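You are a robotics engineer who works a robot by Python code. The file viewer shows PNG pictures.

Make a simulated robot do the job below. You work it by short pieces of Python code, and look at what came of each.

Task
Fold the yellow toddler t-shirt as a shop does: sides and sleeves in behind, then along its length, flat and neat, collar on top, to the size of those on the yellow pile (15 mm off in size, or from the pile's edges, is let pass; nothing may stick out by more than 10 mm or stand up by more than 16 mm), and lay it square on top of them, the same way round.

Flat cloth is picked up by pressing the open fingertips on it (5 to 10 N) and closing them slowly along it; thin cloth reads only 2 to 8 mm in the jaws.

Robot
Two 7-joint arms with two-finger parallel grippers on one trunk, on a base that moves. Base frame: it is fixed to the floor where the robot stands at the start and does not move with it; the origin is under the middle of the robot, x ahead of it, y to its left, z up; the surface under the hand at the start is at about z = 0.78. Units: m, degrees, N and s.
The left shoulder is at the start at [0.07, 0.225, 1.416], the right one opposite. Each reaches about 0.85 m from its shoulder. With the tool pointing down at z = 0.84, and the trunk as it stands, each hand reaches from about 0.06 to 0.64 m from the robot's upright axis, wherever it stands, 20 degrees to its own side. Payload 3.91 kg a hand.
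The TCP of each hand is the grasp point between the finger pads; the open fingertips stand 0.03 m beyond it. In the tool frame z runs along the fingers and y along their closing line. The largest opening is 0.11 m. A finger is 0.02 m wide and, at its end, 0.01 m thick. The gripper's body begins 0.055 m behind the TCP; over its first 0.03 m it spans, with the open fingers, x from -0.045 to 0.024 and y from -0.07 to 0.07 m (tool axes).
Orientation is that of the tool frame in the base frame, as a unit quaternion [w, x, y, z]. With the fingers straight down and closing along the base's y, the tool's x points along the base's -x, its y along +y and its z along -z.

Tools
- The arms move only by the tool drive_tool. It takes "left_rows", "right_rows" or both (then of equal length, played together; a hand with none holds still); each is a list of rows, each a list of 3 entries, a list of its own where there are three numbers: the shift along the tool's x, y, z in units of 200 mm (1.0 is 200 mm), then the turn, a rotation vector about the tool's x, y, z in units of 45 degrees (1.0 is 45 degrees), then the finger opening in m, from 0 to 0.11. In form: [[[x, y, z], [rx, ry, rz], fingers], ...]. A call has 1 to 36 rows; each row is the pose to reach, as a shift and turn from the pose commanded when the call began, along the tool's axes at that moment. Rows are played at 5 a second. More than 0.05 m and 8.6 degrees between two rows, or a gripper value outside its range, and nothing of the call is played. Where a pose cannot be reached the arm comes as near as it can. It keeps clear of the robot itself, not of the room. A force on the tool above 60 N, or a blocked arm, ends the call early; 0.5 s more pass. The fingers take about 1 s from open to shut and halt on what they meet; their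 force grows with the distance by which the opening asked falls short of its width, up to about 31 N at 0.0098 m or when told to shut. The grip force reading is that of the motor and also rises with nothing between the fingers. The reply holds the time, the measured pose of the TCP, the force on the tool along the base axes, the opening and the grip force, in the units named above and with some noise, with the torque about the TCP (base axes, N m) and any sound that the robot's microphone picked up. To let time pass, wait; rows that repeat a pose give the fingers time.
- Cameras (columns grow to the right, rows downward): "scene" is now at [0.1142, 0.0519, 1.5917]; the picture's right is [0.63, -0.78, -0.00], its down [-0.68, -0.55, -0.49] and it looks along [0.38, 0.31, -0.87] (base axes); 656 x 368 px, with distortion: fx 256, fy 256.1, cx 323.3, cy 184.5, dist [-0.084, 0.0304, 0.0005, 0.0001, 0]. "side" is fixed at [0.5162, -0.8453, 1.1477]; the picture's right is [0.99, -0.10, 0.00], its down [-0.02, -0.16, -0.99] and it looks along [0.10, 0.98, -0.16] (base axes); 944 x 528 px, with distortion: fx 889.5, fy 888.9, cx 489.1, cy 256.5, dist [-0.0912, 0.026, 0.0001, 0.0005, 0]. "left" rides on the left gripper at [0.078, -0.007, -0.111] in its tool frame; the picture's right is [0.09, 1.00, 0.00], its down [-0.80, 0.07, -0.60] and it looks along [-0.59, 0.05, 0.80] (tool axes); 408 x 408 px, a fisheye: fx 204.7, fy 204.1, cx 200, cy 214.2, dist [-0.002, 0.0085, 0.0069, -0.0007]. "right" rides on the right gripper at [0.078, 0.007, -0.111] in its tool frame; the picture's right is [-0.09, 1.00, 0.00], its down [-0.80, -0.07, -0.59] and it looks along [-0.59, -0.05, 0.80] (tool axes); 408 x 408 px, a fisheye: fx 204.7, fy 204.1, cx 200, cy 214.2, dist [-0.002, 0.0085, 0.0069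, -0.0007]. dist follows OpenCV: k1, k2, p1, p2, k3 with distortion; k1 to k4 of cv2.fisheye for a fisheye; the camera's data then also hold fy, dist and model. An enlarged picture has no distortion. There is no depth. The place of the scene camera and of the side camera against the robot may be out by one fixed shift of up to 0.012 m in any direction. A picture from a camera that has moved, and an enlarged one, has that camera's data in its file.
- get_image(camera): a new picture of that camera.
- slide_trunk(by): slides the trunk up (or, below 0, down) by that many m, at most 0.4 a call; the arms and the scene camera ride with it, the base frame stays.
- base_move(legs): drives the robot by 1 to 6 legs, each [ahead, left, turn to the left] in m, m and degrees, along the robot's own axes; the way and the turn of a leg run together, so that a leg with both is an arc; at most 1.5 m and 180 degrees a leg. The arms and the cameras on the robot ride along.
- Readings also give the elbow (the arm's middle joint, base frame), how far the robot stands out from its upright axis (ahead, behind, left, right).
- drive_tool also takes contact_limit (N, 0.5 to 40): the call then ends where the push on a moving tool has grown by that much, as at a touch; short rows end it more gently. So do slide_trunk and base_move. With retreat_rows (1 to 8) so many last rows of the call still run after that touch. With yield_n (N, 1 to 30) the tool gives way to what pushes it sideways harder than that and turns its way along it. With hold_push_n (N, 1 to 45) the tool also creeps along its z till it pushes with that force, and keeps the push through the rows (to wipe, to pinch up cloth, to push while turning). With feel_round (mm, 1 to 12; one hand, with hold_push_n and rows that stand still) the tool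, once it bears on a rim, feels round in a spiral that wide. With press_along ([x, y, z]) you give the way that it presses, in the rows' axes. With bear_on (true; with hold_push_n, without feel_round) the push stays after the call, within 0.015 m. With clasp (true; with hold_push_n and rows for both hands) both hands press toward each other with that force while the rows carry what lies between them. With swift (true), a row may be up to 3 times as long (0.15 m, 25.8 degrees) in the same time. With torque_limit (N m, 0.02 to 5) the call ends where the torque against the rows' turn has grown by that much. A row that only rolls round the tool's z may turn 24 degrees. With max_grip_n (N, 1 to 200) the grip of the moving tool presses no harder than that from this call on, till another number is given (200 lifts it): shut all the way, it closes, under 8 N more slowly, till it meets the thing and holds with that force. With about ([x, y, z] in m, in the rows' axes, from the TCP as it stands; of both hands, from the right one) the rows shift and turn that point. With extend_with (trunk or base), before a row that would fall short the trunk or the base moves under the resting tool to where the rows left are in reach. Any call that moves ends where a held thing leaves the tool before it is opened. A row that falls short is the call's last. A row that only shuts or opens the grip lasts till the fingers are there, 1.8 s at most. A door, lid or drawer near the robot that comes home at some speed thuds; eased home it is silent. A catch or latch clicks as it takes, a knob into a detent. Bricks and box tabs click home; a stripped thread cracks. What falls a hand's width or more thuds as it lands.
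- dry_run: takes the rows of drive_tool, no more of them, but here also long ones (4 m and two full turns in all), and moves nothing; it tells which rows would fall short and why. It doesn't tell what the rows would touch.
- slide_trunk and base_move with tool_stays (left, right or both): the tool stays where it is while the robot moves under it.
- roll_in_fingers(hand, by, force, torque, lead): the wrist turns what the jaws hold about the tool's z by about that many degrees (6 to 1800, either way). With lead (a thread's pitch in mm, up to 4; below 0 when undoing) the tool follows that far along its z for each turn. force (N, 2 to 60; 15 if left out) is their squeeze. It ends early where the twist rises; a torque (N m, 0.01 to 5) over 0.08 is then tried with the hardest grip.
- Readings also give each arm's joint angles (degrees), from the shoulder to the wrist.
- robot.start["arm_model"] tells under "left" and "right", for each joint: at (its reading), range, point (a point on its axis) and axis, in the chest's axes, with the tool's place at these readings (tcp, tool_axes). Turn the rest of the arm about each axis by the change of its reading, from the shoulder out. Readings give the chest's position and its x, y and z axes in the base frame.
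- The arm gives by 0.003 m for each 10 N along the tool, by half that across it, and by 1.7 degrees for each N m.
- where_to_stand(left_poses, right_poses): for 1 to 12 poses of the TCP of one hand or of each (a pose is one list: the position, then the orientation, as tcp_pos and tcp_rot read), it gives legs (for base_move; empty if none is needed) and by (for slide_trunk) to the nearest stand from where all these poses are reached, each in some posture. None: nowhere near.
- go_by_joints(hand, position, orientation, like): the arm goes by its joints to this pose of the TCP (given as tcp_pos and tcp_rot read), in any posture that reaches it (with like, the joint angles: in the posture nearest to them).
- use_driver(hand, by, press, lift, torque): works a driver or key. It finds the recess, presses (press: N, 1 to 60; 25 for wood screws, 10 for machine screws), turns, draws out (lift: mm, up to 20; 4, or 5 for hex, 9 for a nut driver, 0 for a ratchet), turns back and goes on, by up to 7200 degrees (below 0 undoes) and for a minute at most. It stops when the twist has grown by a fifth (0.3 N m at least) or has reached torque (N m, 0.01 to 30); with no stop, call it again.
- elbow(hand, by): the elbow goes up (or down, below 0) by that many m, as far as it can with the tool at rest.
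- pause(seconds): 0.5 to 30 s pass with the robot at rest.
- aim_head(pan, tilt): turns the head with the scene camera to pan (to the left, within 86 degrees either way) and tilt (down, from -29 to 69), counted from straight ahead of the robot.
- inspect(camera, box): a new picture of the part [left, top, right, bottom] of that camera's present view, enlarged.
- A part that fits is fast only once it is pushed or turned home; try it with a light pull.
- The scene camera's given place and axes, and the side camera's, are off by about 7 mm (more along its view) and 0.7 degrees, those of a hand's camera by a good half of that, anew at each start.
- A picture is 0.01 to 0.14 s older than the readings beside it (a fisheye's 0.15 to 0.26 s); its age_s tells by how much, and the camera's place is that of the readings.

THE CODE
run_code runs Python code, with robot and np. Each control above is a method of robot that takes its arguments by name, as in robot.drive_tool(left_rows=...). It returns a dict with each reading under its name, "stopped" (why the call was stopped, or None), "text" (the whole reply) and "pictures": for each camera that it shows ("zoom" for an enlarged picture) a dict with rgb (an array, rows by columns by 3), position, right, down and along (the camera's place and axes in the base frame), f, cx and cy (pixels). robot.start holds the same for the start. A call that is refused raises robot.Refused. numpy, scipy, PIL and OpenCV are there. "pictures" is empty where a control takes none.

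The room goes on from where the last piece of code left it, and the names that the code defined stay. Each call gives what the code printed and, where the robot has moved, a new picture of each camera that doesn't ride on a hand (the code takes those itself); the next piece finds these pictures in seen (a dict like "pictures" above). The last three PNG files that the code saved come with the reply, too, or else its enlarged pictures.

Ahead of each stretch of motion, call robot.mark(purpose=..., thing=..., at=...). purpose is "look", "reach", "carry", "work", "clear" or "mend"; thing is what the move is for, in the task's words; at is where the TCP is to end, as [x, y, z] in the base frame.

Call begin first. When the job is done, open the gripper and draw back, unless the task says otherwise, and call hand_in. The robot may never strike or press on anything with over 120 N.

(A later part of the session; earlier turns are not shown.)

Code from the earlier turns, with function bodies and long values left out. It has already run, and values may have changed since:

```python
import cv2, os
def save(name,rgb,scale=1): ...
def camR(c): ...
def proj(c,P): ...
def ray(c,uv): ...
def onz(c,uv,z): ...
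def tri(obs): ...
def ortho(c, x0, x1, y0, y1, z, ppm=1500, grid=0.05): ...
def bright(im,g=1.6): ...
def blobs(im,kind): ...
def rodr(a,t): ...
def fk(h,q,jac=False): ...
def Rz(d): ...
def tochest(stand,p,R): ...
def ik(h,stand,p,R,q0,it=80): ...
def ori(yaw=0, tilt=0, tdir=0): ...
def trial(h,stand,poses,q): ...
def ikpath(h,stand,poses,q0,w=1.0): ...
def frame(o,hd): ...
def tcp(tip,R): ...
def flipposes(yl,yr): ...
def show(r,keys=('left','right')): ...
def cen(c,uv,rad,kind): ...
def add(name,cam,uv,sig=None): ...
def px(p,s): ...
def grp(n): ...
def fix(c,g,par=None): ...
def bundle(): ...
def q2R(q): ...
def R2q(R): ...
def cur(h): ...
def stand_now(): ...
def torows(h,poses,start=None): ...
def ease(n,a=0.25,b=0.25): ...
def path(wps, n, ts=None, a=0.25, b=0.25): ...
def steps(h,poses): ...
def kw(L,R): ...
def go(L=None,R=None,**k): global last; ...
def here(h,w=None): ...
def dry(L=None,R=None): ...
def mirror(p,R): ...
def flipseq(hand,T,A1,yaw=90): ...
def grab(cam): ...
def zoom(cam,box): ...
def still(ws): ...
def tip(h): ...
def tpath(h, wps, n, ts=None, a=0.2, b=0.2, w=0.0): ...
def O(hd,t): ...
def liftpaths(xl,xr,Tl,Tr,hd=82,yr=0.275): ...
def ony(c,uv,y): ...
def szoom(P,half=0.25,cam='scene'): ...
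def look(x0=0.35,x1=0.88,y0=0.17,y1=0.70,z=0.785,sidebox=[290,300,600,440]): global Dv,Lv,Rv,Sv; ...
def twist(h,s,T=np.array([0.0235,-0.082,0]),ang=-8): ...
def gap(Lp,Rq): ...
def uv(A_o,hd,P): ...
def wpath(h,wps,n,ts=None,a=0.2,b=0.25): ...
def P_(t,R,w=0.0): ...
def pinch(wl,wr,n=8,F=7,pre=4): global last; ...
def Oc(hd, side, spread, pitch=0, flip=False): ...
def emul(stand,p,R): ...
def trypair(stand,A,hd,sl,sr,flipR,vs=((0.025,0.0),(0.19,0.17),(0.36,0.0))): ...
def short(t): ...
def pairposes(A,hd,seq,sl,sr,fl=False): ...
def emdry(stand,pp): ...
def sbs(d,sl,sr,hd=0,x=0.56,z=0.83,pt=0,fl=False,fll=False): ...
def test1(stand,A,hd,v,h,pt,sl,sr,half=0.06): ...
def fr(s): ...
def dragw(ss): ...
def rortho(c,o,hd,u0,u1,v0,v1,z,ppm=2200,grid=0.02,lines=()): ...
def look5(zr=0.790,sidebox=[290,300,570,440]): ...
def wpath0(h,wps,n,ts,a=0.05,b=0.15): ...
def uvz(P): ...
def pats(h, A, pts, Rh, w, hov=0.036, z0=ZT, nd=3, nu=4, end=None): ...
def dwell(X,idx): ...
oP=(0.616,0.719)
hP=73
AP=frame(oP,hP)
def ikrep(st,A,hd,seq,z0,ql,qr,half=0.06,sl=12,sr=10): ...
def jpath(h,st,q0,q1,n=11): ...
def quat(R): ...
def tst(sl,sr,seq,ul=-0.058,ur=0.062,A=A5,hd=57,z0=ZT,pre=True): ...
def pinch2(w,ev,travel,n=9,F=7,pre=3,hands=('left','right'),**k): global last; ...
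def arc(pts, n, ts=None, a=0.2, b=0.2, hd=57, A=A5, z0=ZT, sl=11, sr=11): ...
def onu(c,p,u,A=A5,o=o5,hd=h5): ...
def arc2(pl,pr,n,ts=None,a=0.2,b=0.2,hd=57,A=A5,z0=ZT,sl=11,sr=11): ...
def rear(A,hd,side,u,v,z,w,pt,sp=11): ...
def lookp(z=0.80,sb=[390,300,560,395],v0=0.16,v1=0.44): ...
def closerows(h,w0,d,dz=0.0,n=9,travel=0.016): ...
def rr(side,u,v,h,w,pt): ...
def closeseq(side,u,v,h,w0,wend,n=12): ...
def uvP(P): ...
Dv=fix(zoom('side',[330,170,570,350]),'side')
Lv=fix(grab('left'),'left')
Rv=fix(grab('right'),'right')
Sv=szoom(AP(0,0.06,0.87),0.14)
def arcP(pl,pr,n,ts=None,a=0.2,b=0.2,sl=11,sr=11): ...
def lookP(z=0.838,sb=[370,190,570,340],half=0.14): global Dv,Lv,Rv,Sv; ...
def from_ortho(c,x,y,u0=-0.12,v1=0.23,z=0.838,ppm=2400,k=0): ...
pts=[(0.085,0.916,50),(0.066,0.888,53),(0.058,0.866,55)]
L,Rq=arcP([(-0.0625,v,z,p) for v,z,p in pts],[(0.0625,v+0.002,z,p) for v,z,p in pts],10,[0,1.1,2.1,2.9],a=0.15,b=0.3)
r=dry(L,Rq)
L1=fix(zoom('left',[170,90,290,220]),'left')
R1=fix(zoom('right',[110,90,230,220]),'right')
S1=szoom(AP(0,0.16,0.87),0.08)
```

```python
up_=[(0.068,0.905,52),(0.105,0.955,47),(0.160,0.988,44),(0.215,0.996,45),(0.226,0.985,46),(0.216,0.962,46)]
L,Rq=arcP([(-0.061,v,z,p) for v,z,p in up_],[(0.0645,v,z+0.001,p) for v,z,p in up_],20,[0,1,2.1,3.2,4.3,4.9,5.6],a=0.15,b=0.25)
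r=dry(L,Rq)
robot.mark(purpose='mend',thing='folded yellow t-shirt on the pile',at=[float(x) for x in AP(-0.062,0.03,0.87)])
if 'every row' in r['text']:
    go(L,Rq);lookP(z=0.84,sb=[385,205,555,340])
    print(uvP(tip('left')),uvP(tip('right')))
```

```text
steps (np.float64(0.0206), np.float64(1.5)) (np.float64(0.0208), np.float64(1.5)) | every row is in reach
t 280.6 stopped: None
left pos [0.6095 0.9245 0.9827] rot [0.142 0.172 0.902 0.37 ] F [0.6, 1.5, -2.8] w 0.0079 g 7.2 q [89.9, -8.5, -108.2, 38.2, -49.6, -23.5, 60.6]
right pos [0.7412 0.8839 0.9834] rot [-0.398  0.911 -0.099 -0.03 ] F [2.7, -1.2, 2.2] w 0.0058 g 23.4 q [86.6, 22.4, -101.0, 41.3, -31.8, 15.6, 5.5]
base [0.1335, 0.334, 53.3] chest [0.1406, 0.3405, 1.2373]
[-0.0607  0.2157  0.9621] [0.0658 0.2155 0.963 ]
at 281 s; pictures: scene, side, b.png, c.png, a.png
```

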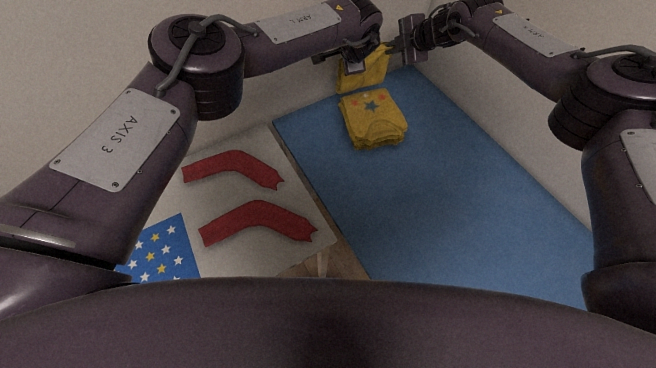

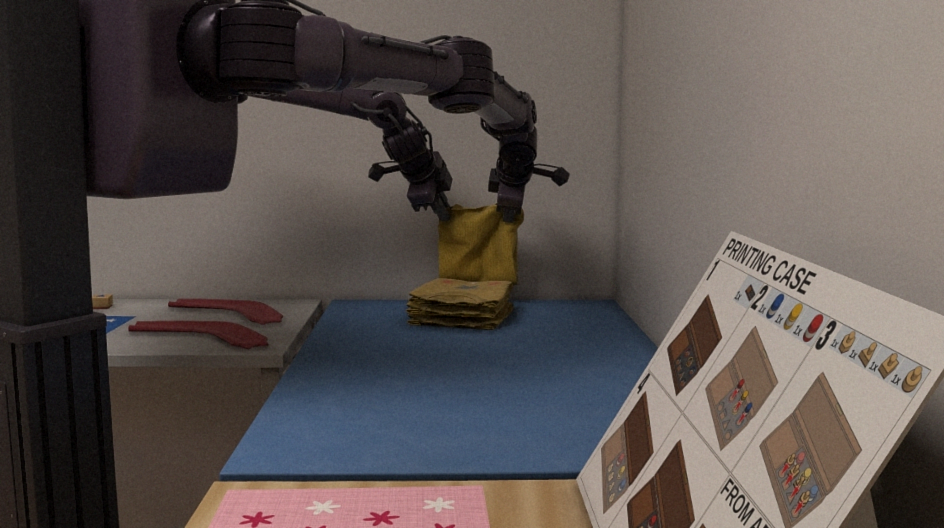

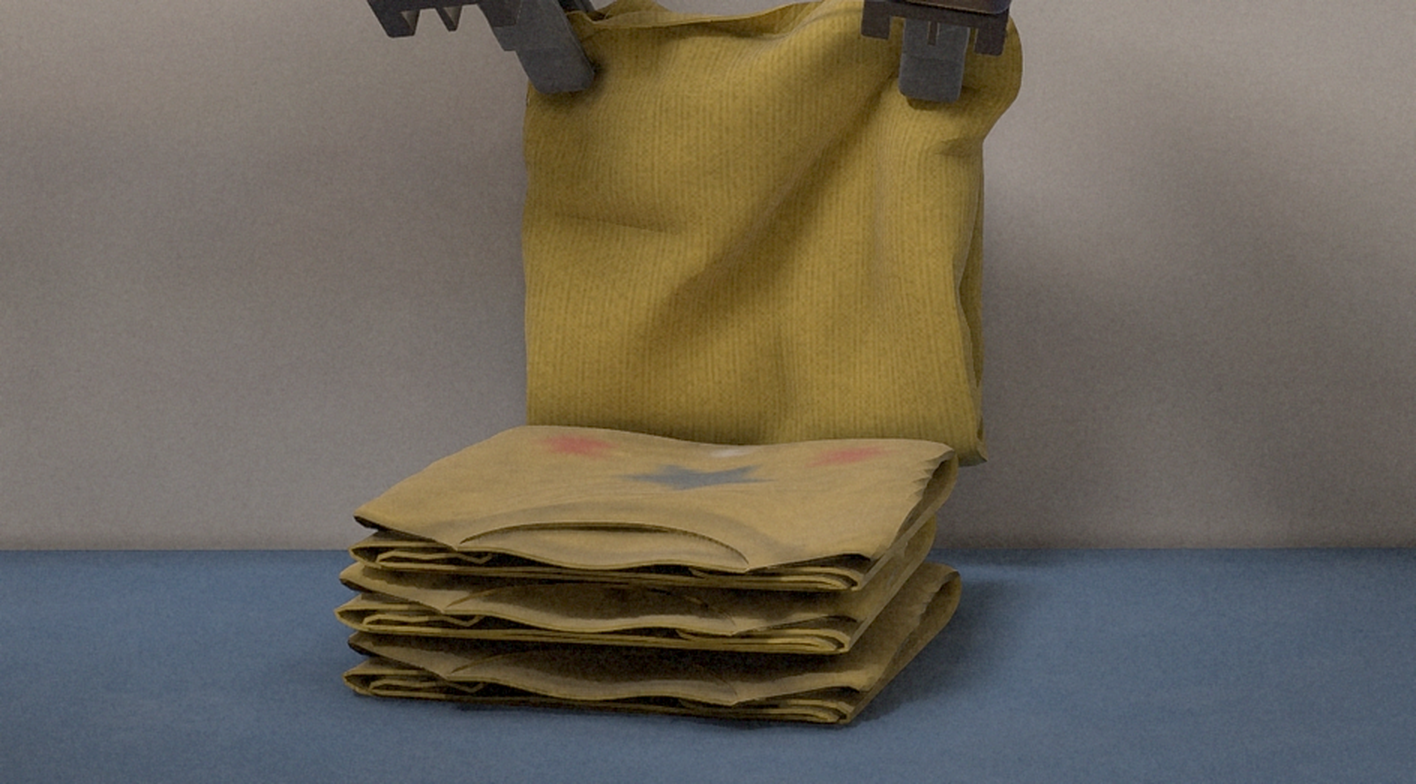

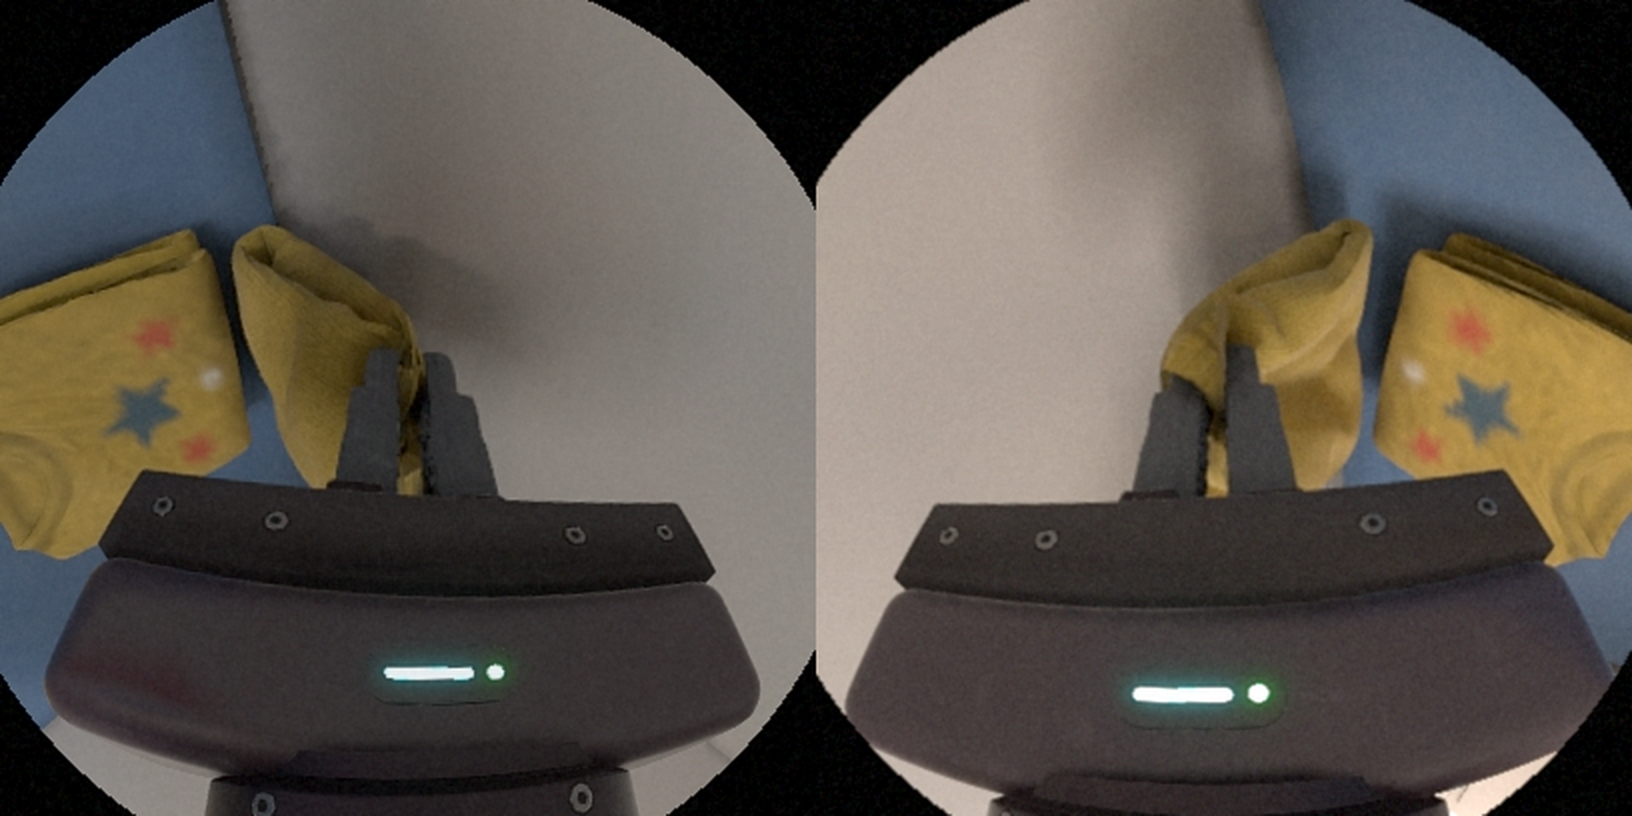

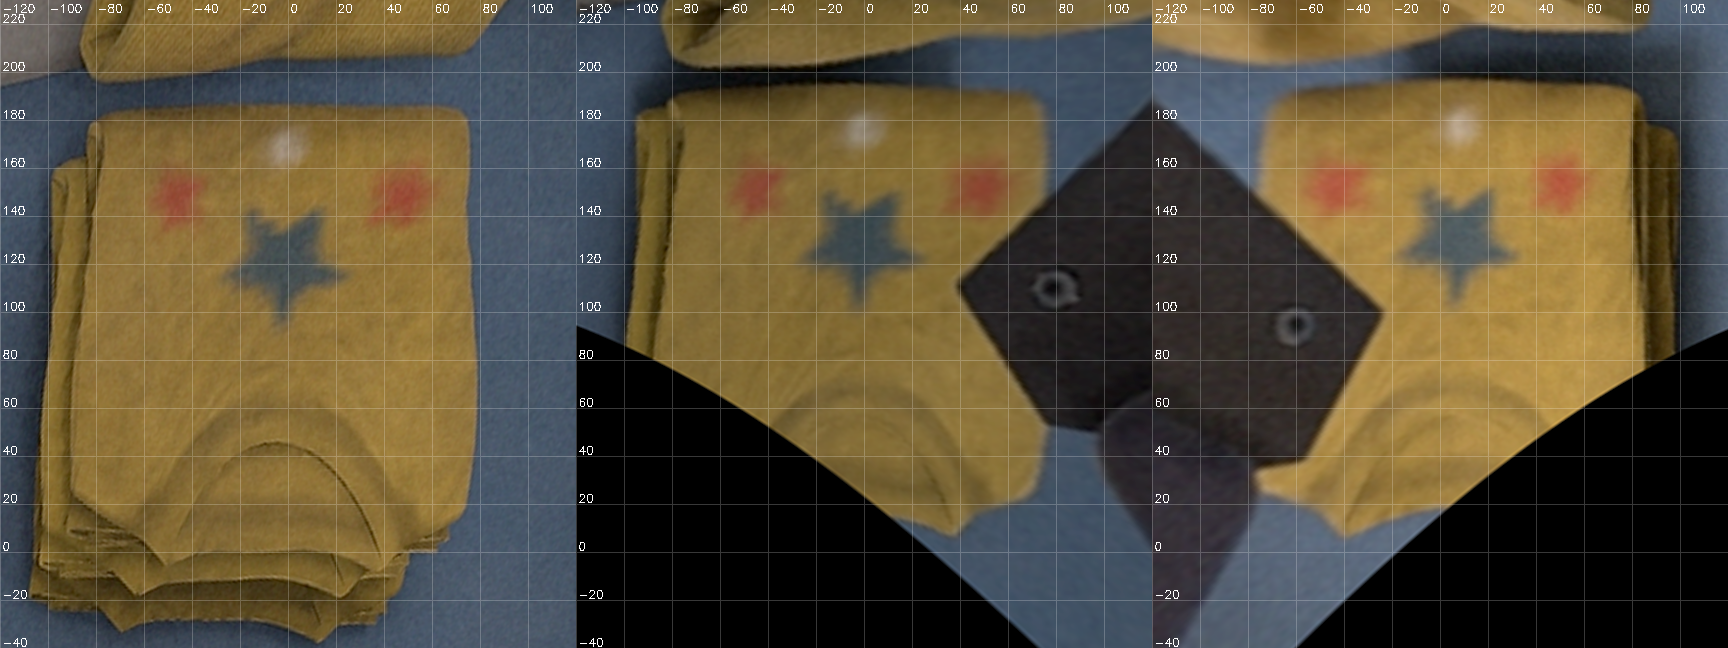

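```python
pts=[(0.170,0.959,48),(0.125,0.944,52),(0.089,0.914,57),(0.068,0.885,61),(0.060,0.864,65)]
L,Rq=arcP([(-0.0618,v,z,p) for v,z,p in pts],[(0.0635,v-0.001,z,p) for v,z,p in pts],19,[0,1,2,3,3.8,4.4],a=0.15,b=0.25)
r=dry(L,Rq)
if 'every row' in r['text']:
    go(L,Rq);lookP(z=0.862,sb=[385,235,555,340])
    print(uvP(tip('left')),uvP(tip('right')))
    L1=fix(zoom('left',[170,90,290,220]),'left');R1=fix(zoom('right',[110,90,230,220]),'right')
    save('c.png',bright(np.hstack([L1['rgb'],R1['rgb']]),1.6),2)
```

```text
steps (np.float64(0.0137), np.float64(1.6)) (np.float64(0.0137), np.float64(1.6)) | every row is in reach
t 286.2 stopped: None
left pos [0.5608 0.7713 0.8751] rot [0.161 0.175 0.821 0.519] F [2.7, 3.4, -3.0] w 0.0079 g 7.5 q [77.6, -10.6, -118.3, 64.2, -50.4, -65.7, 83.3]
right pos [0.691  0.7297 0.876 ] rot [-0.541  0.838 -0.075 -0.001] F [2.4, -2.0, 1.1] w 0.0058 g 23.8 q [63.8, 54.8, -101.6, 84.8, 9.9, -1.6, -7.4]
base [0.1335, 0.3339, 53.3] chest [0.1404, 0.3386, 1.2372]
[-0.0623  0.0606  0.8628] [0.0629 0.0589 0.8636]
at 287 s; pictures: scene, side, b.png, a.png, c.png
```

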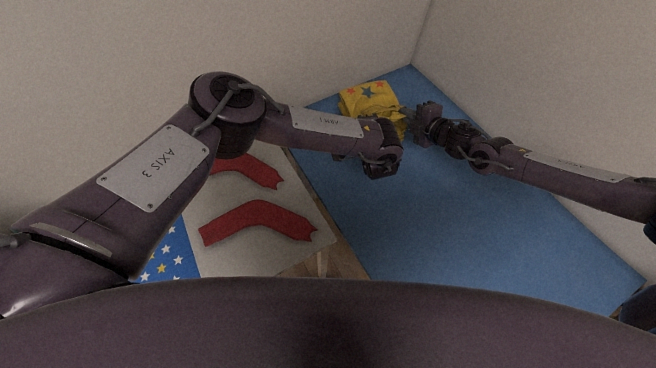

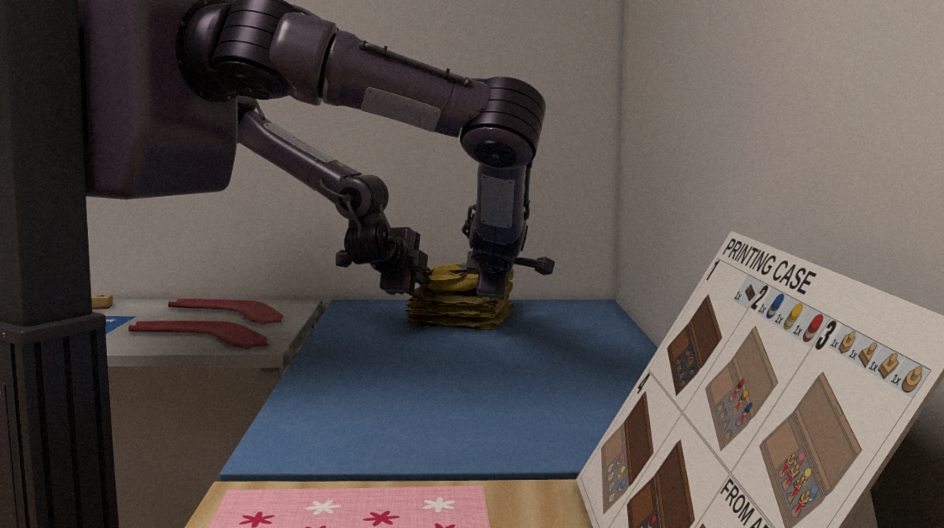

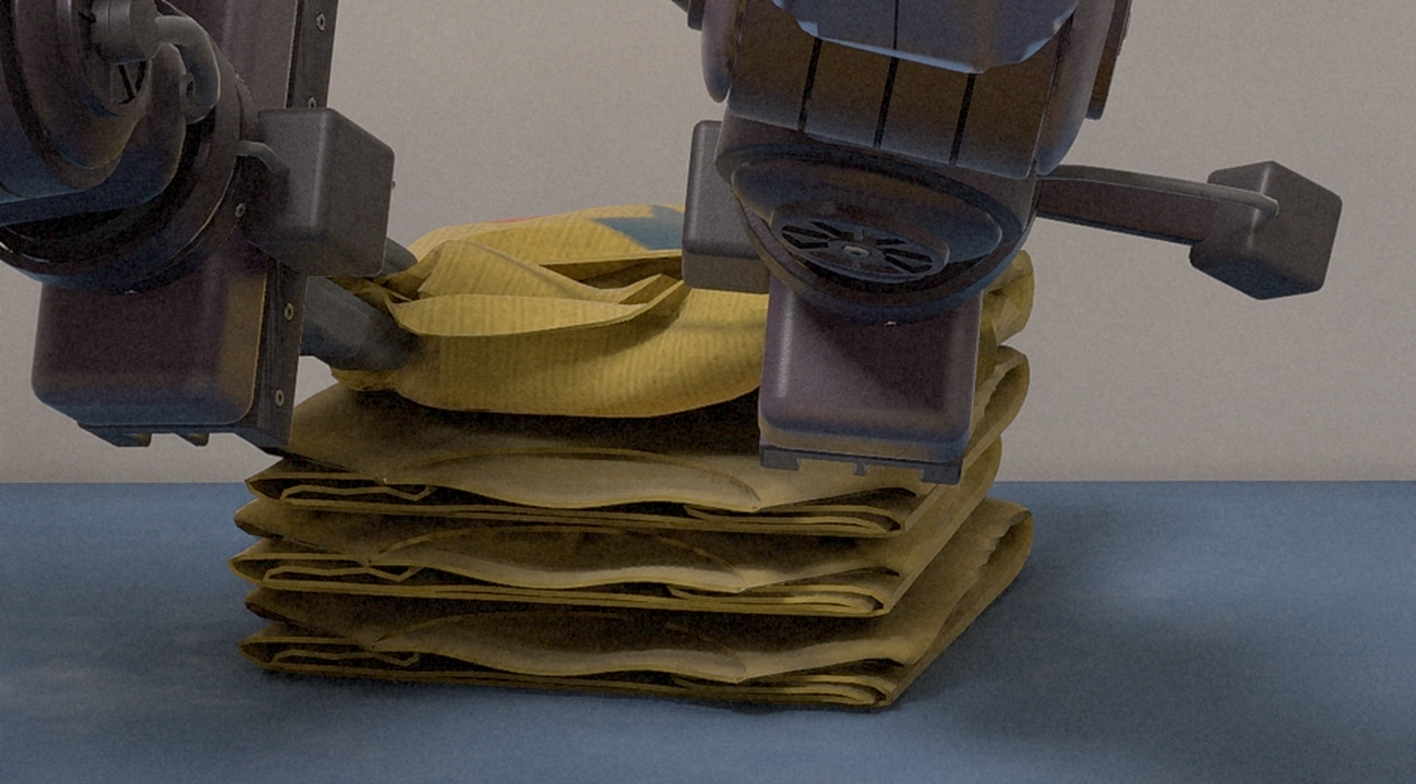

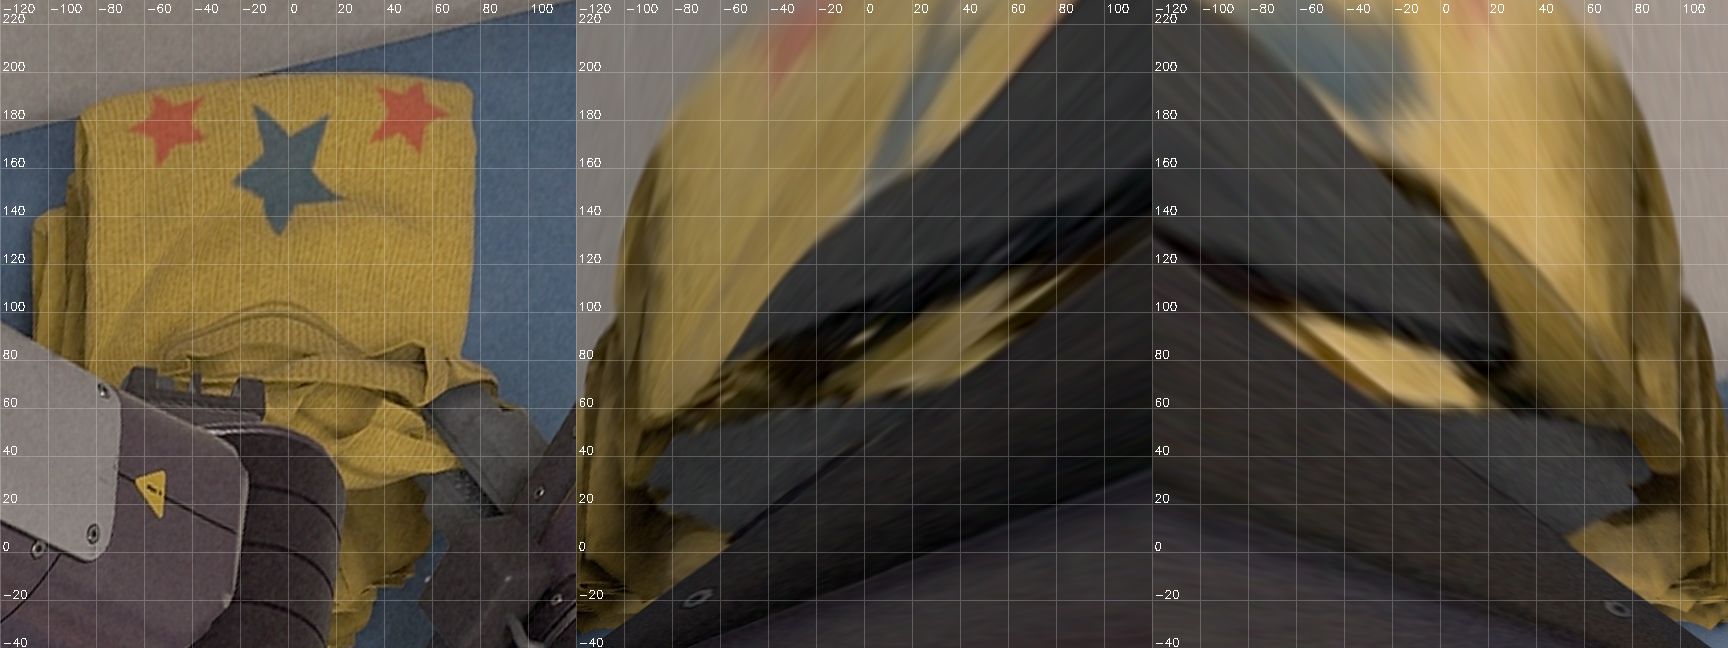

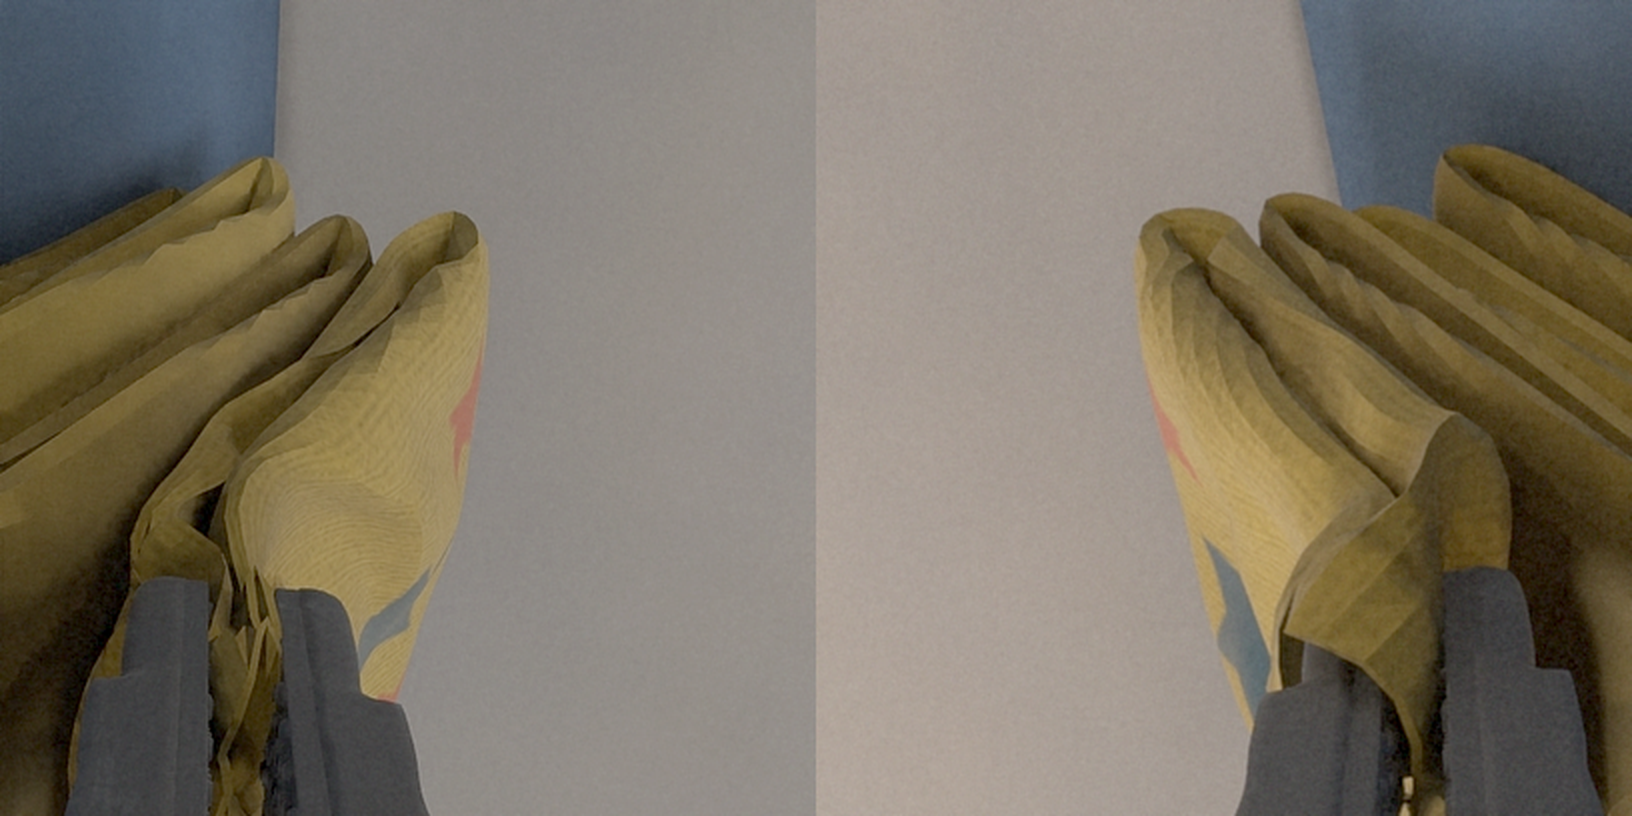

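```python
S1=szoom(AP(0.0,0.085,0.87),0.085);save('a.png',bright(S1['rgb'],1.35),2.2)
D1=fix(zoom('side',[415,255,520,305]),'side');save('b.png',bright(D1['rgb'],1.6),1.6)
L1=fix(zoom('left',[165,160,255,250]),'left');R1=fix(zoom('right',[150,160,240,250]),'right')
save('c.png',bright(np.hstack([L1['rgb'],R1['rgb']]),1.9),2)
print('blue',uvP(tri([from_ortho(Sv,283,176,z=0.862),(Dv,px((665,225),1.5))])[0]))
```

```text
blue [-0.0102  0.1428  0.8761]
at 287 s; pictures: a.png, b.png, c.png
```

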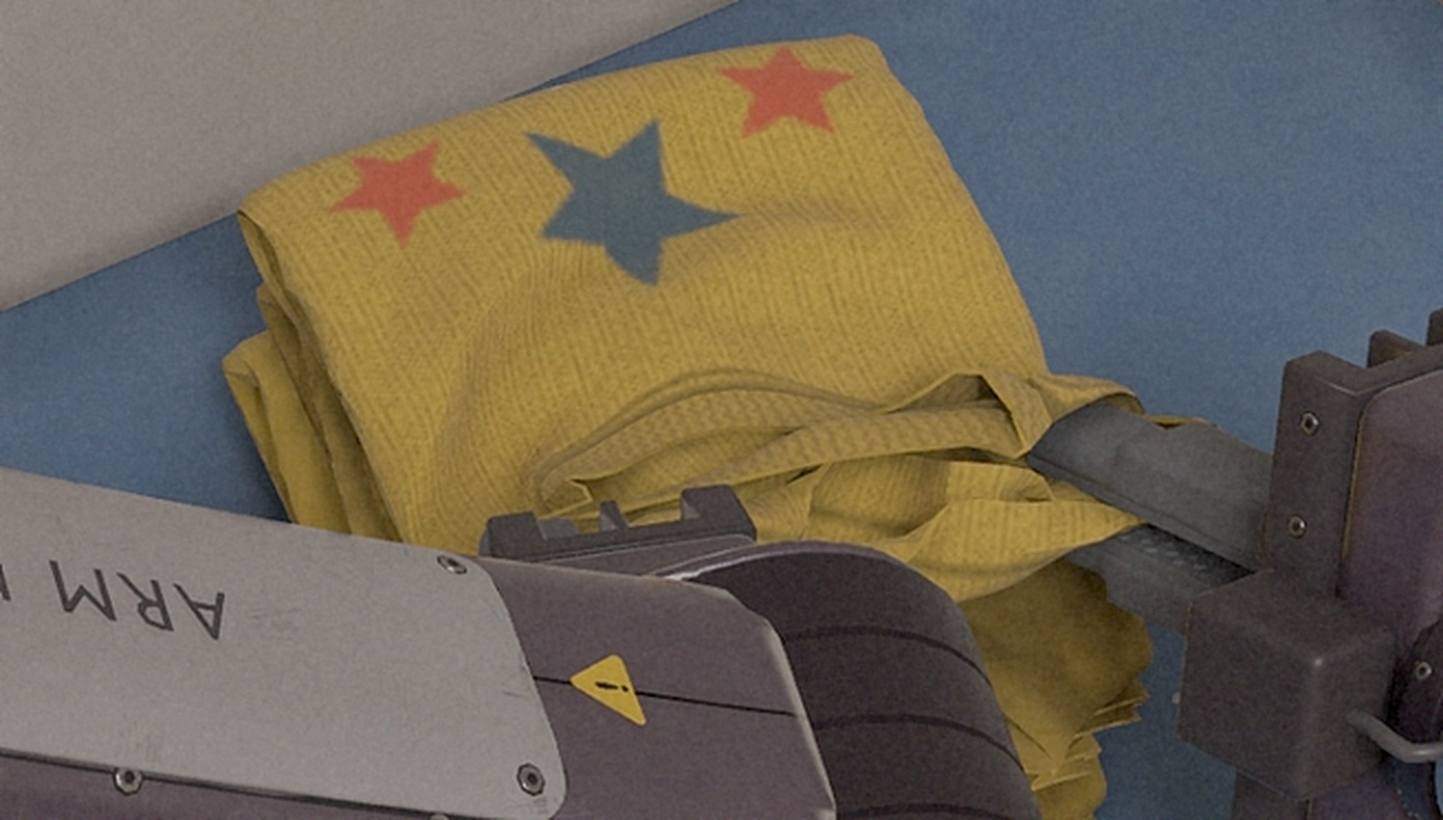

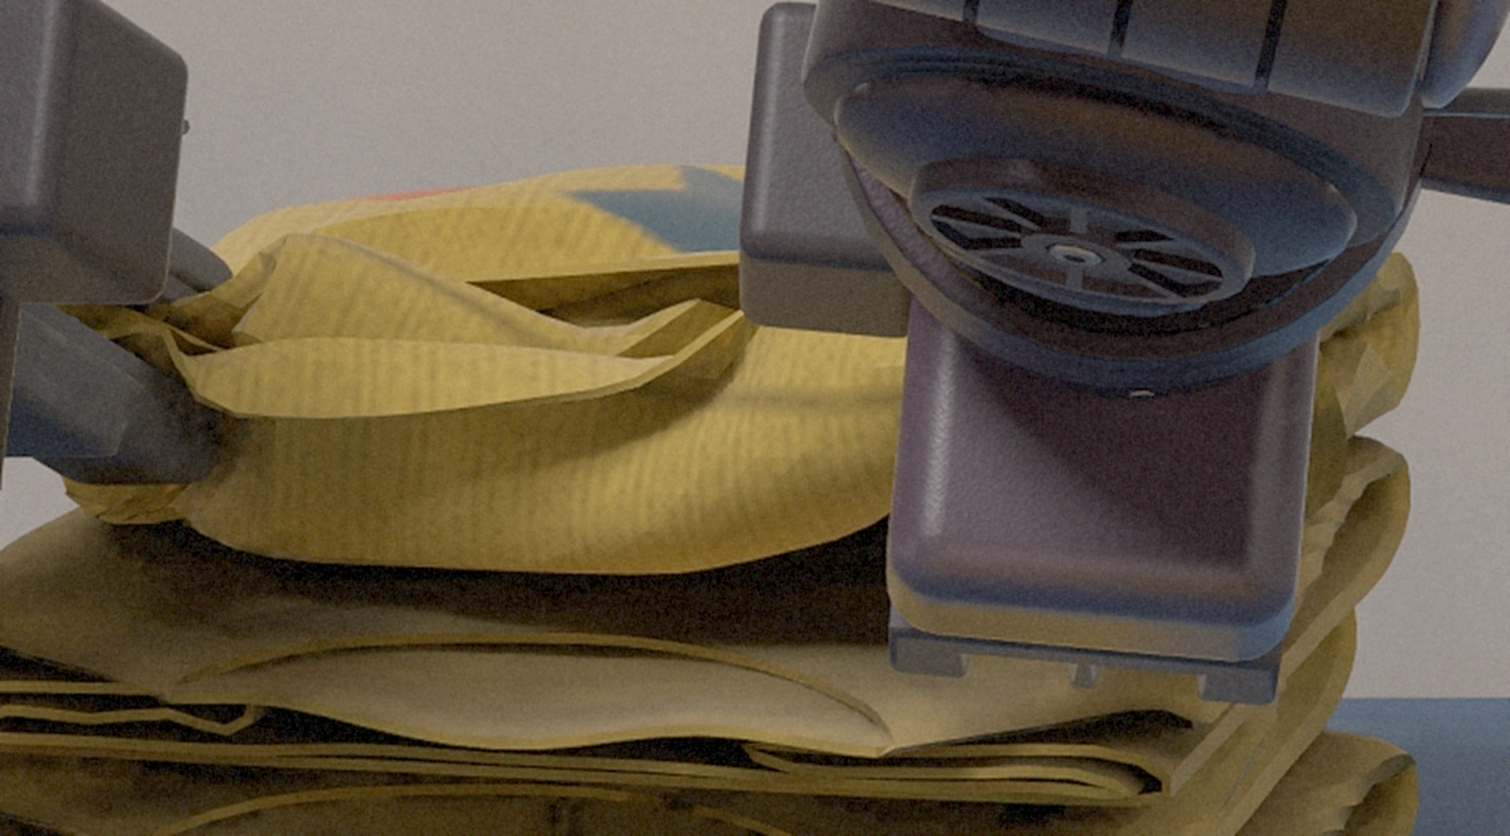

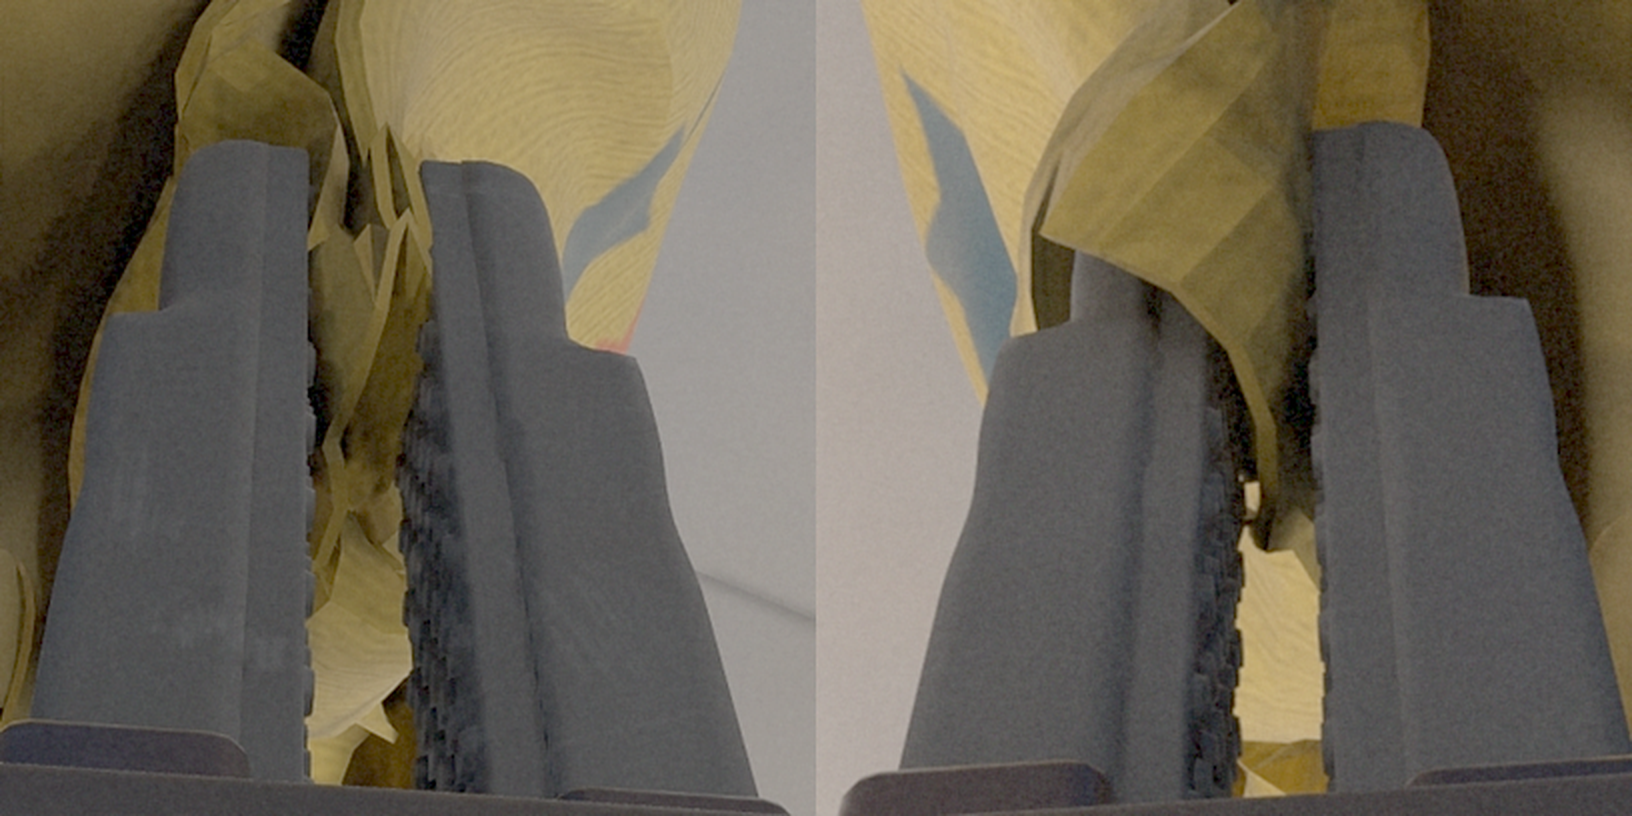

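```python
def OP(side,pt,sp=11): return Oc(73,side,sp,pt)
def rel(h,side,u):
    t=tip(h);R=OP(side,65);ev=AP(0,1,0)-AP(0,0,0);y=R[:,1]*np.sign(R[:,1]@(ev+[0,0,1]))
    t1=t+y*0.006
    return wpath0(h,[(t1,R,0.020),(t1-ev*0.03+[0,0,0.003],R,0.020),(t1-ev*0.062+[0,0,0.012],OP(side,62),0.020)],11,[0,1.2,2.3,3.4],a=0.1,b=0.25)
L=rel('left',-1,-0.062);Rq=rel('right',1,0.063)
r=dry(L,Rq);print([round(x[2],3) for x in L])
robot.mark(purpose='clear',thing='folded yellow t-shirt',at=[float(x) for x in L[-1][0]])
def lookQ(z=0.862,sb=[400,245,540,335]):
    global Sv,Dv,Lv,Rv
    Dv=fix(zoom('side',sb),'side');save('b.png',bright(Dv['rgb'],1.5),1.5)
    Lv=fix(grab('left'),'left');Rv=fix(grab('right'),'right');save('c.png',bright(np.hstack([Lv['rgb'],Rv['rgb']]),1.4),2)
    Sv=szoom(AP(0,0.09,0.86),0.12)
    a=rortho(Sv,oP,hP,-0.12,0.12,-0.04,0.23,z,2800);b=bright(Sv['rgb'],1.3);b=cv2.resize(b,None,fx=1.6,fy=1.6,interpolation=cv2.INTER_CUBIC)
    b=np.vstack([b,np.zeros((max(0,a.shape[0]-b.shape[0]),b.shape[1],3),b.dtype)])[:a.shape[0]]
    save('a.png',np.hstack([a,b]))
if 'every row' in r['text']:
    go(L,Rq);lookQ()
    print(uvP(tip('left')),uvP(tip('right')))
```

```text
steps (np.float64(0.0121), np.float64(1.0)) (np.float64(0.0121), np.float64(1.0)) | every row is in reach
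[0.0, np.float64(0.01), np.float64(0.016), np.float64(0.02), np.float64(0.02), np.float64(0.02), np.float64(0.02), np.float64(0.02), np.float64(0.02), np.float64(0.02), np.float64(0.02)]
t 289.1 stopped: None
left pos [0.5444 0.7155 0.8937] rot [0.154 0.176 0.837 0.495] F [2.1, 1.8, -3.8] w 0.0199 g 0.1 q [71.7, -8.6, -104.5, 71.4, -64.9, -76.0, 86.5]
right pos [0.6744 0.6738 0.8944] rot [-0.523  0.849 -0.077 -0.005] F [2.0, -2.2, 2.4] w 0.0197 g 0.0 q [66.5, 66.0, -104.3, 98.5, 7.9, -4.0, -8.5]
base [0.1335, 0.334, 53.3] chest [0.1403, 0.338, 1.2372]
[-0.0618  0.0017  0.8798] [ 0.0633 -0.      0.8808]
at 289 s; pictures: scene, side, b.png, c.png, a.png
```

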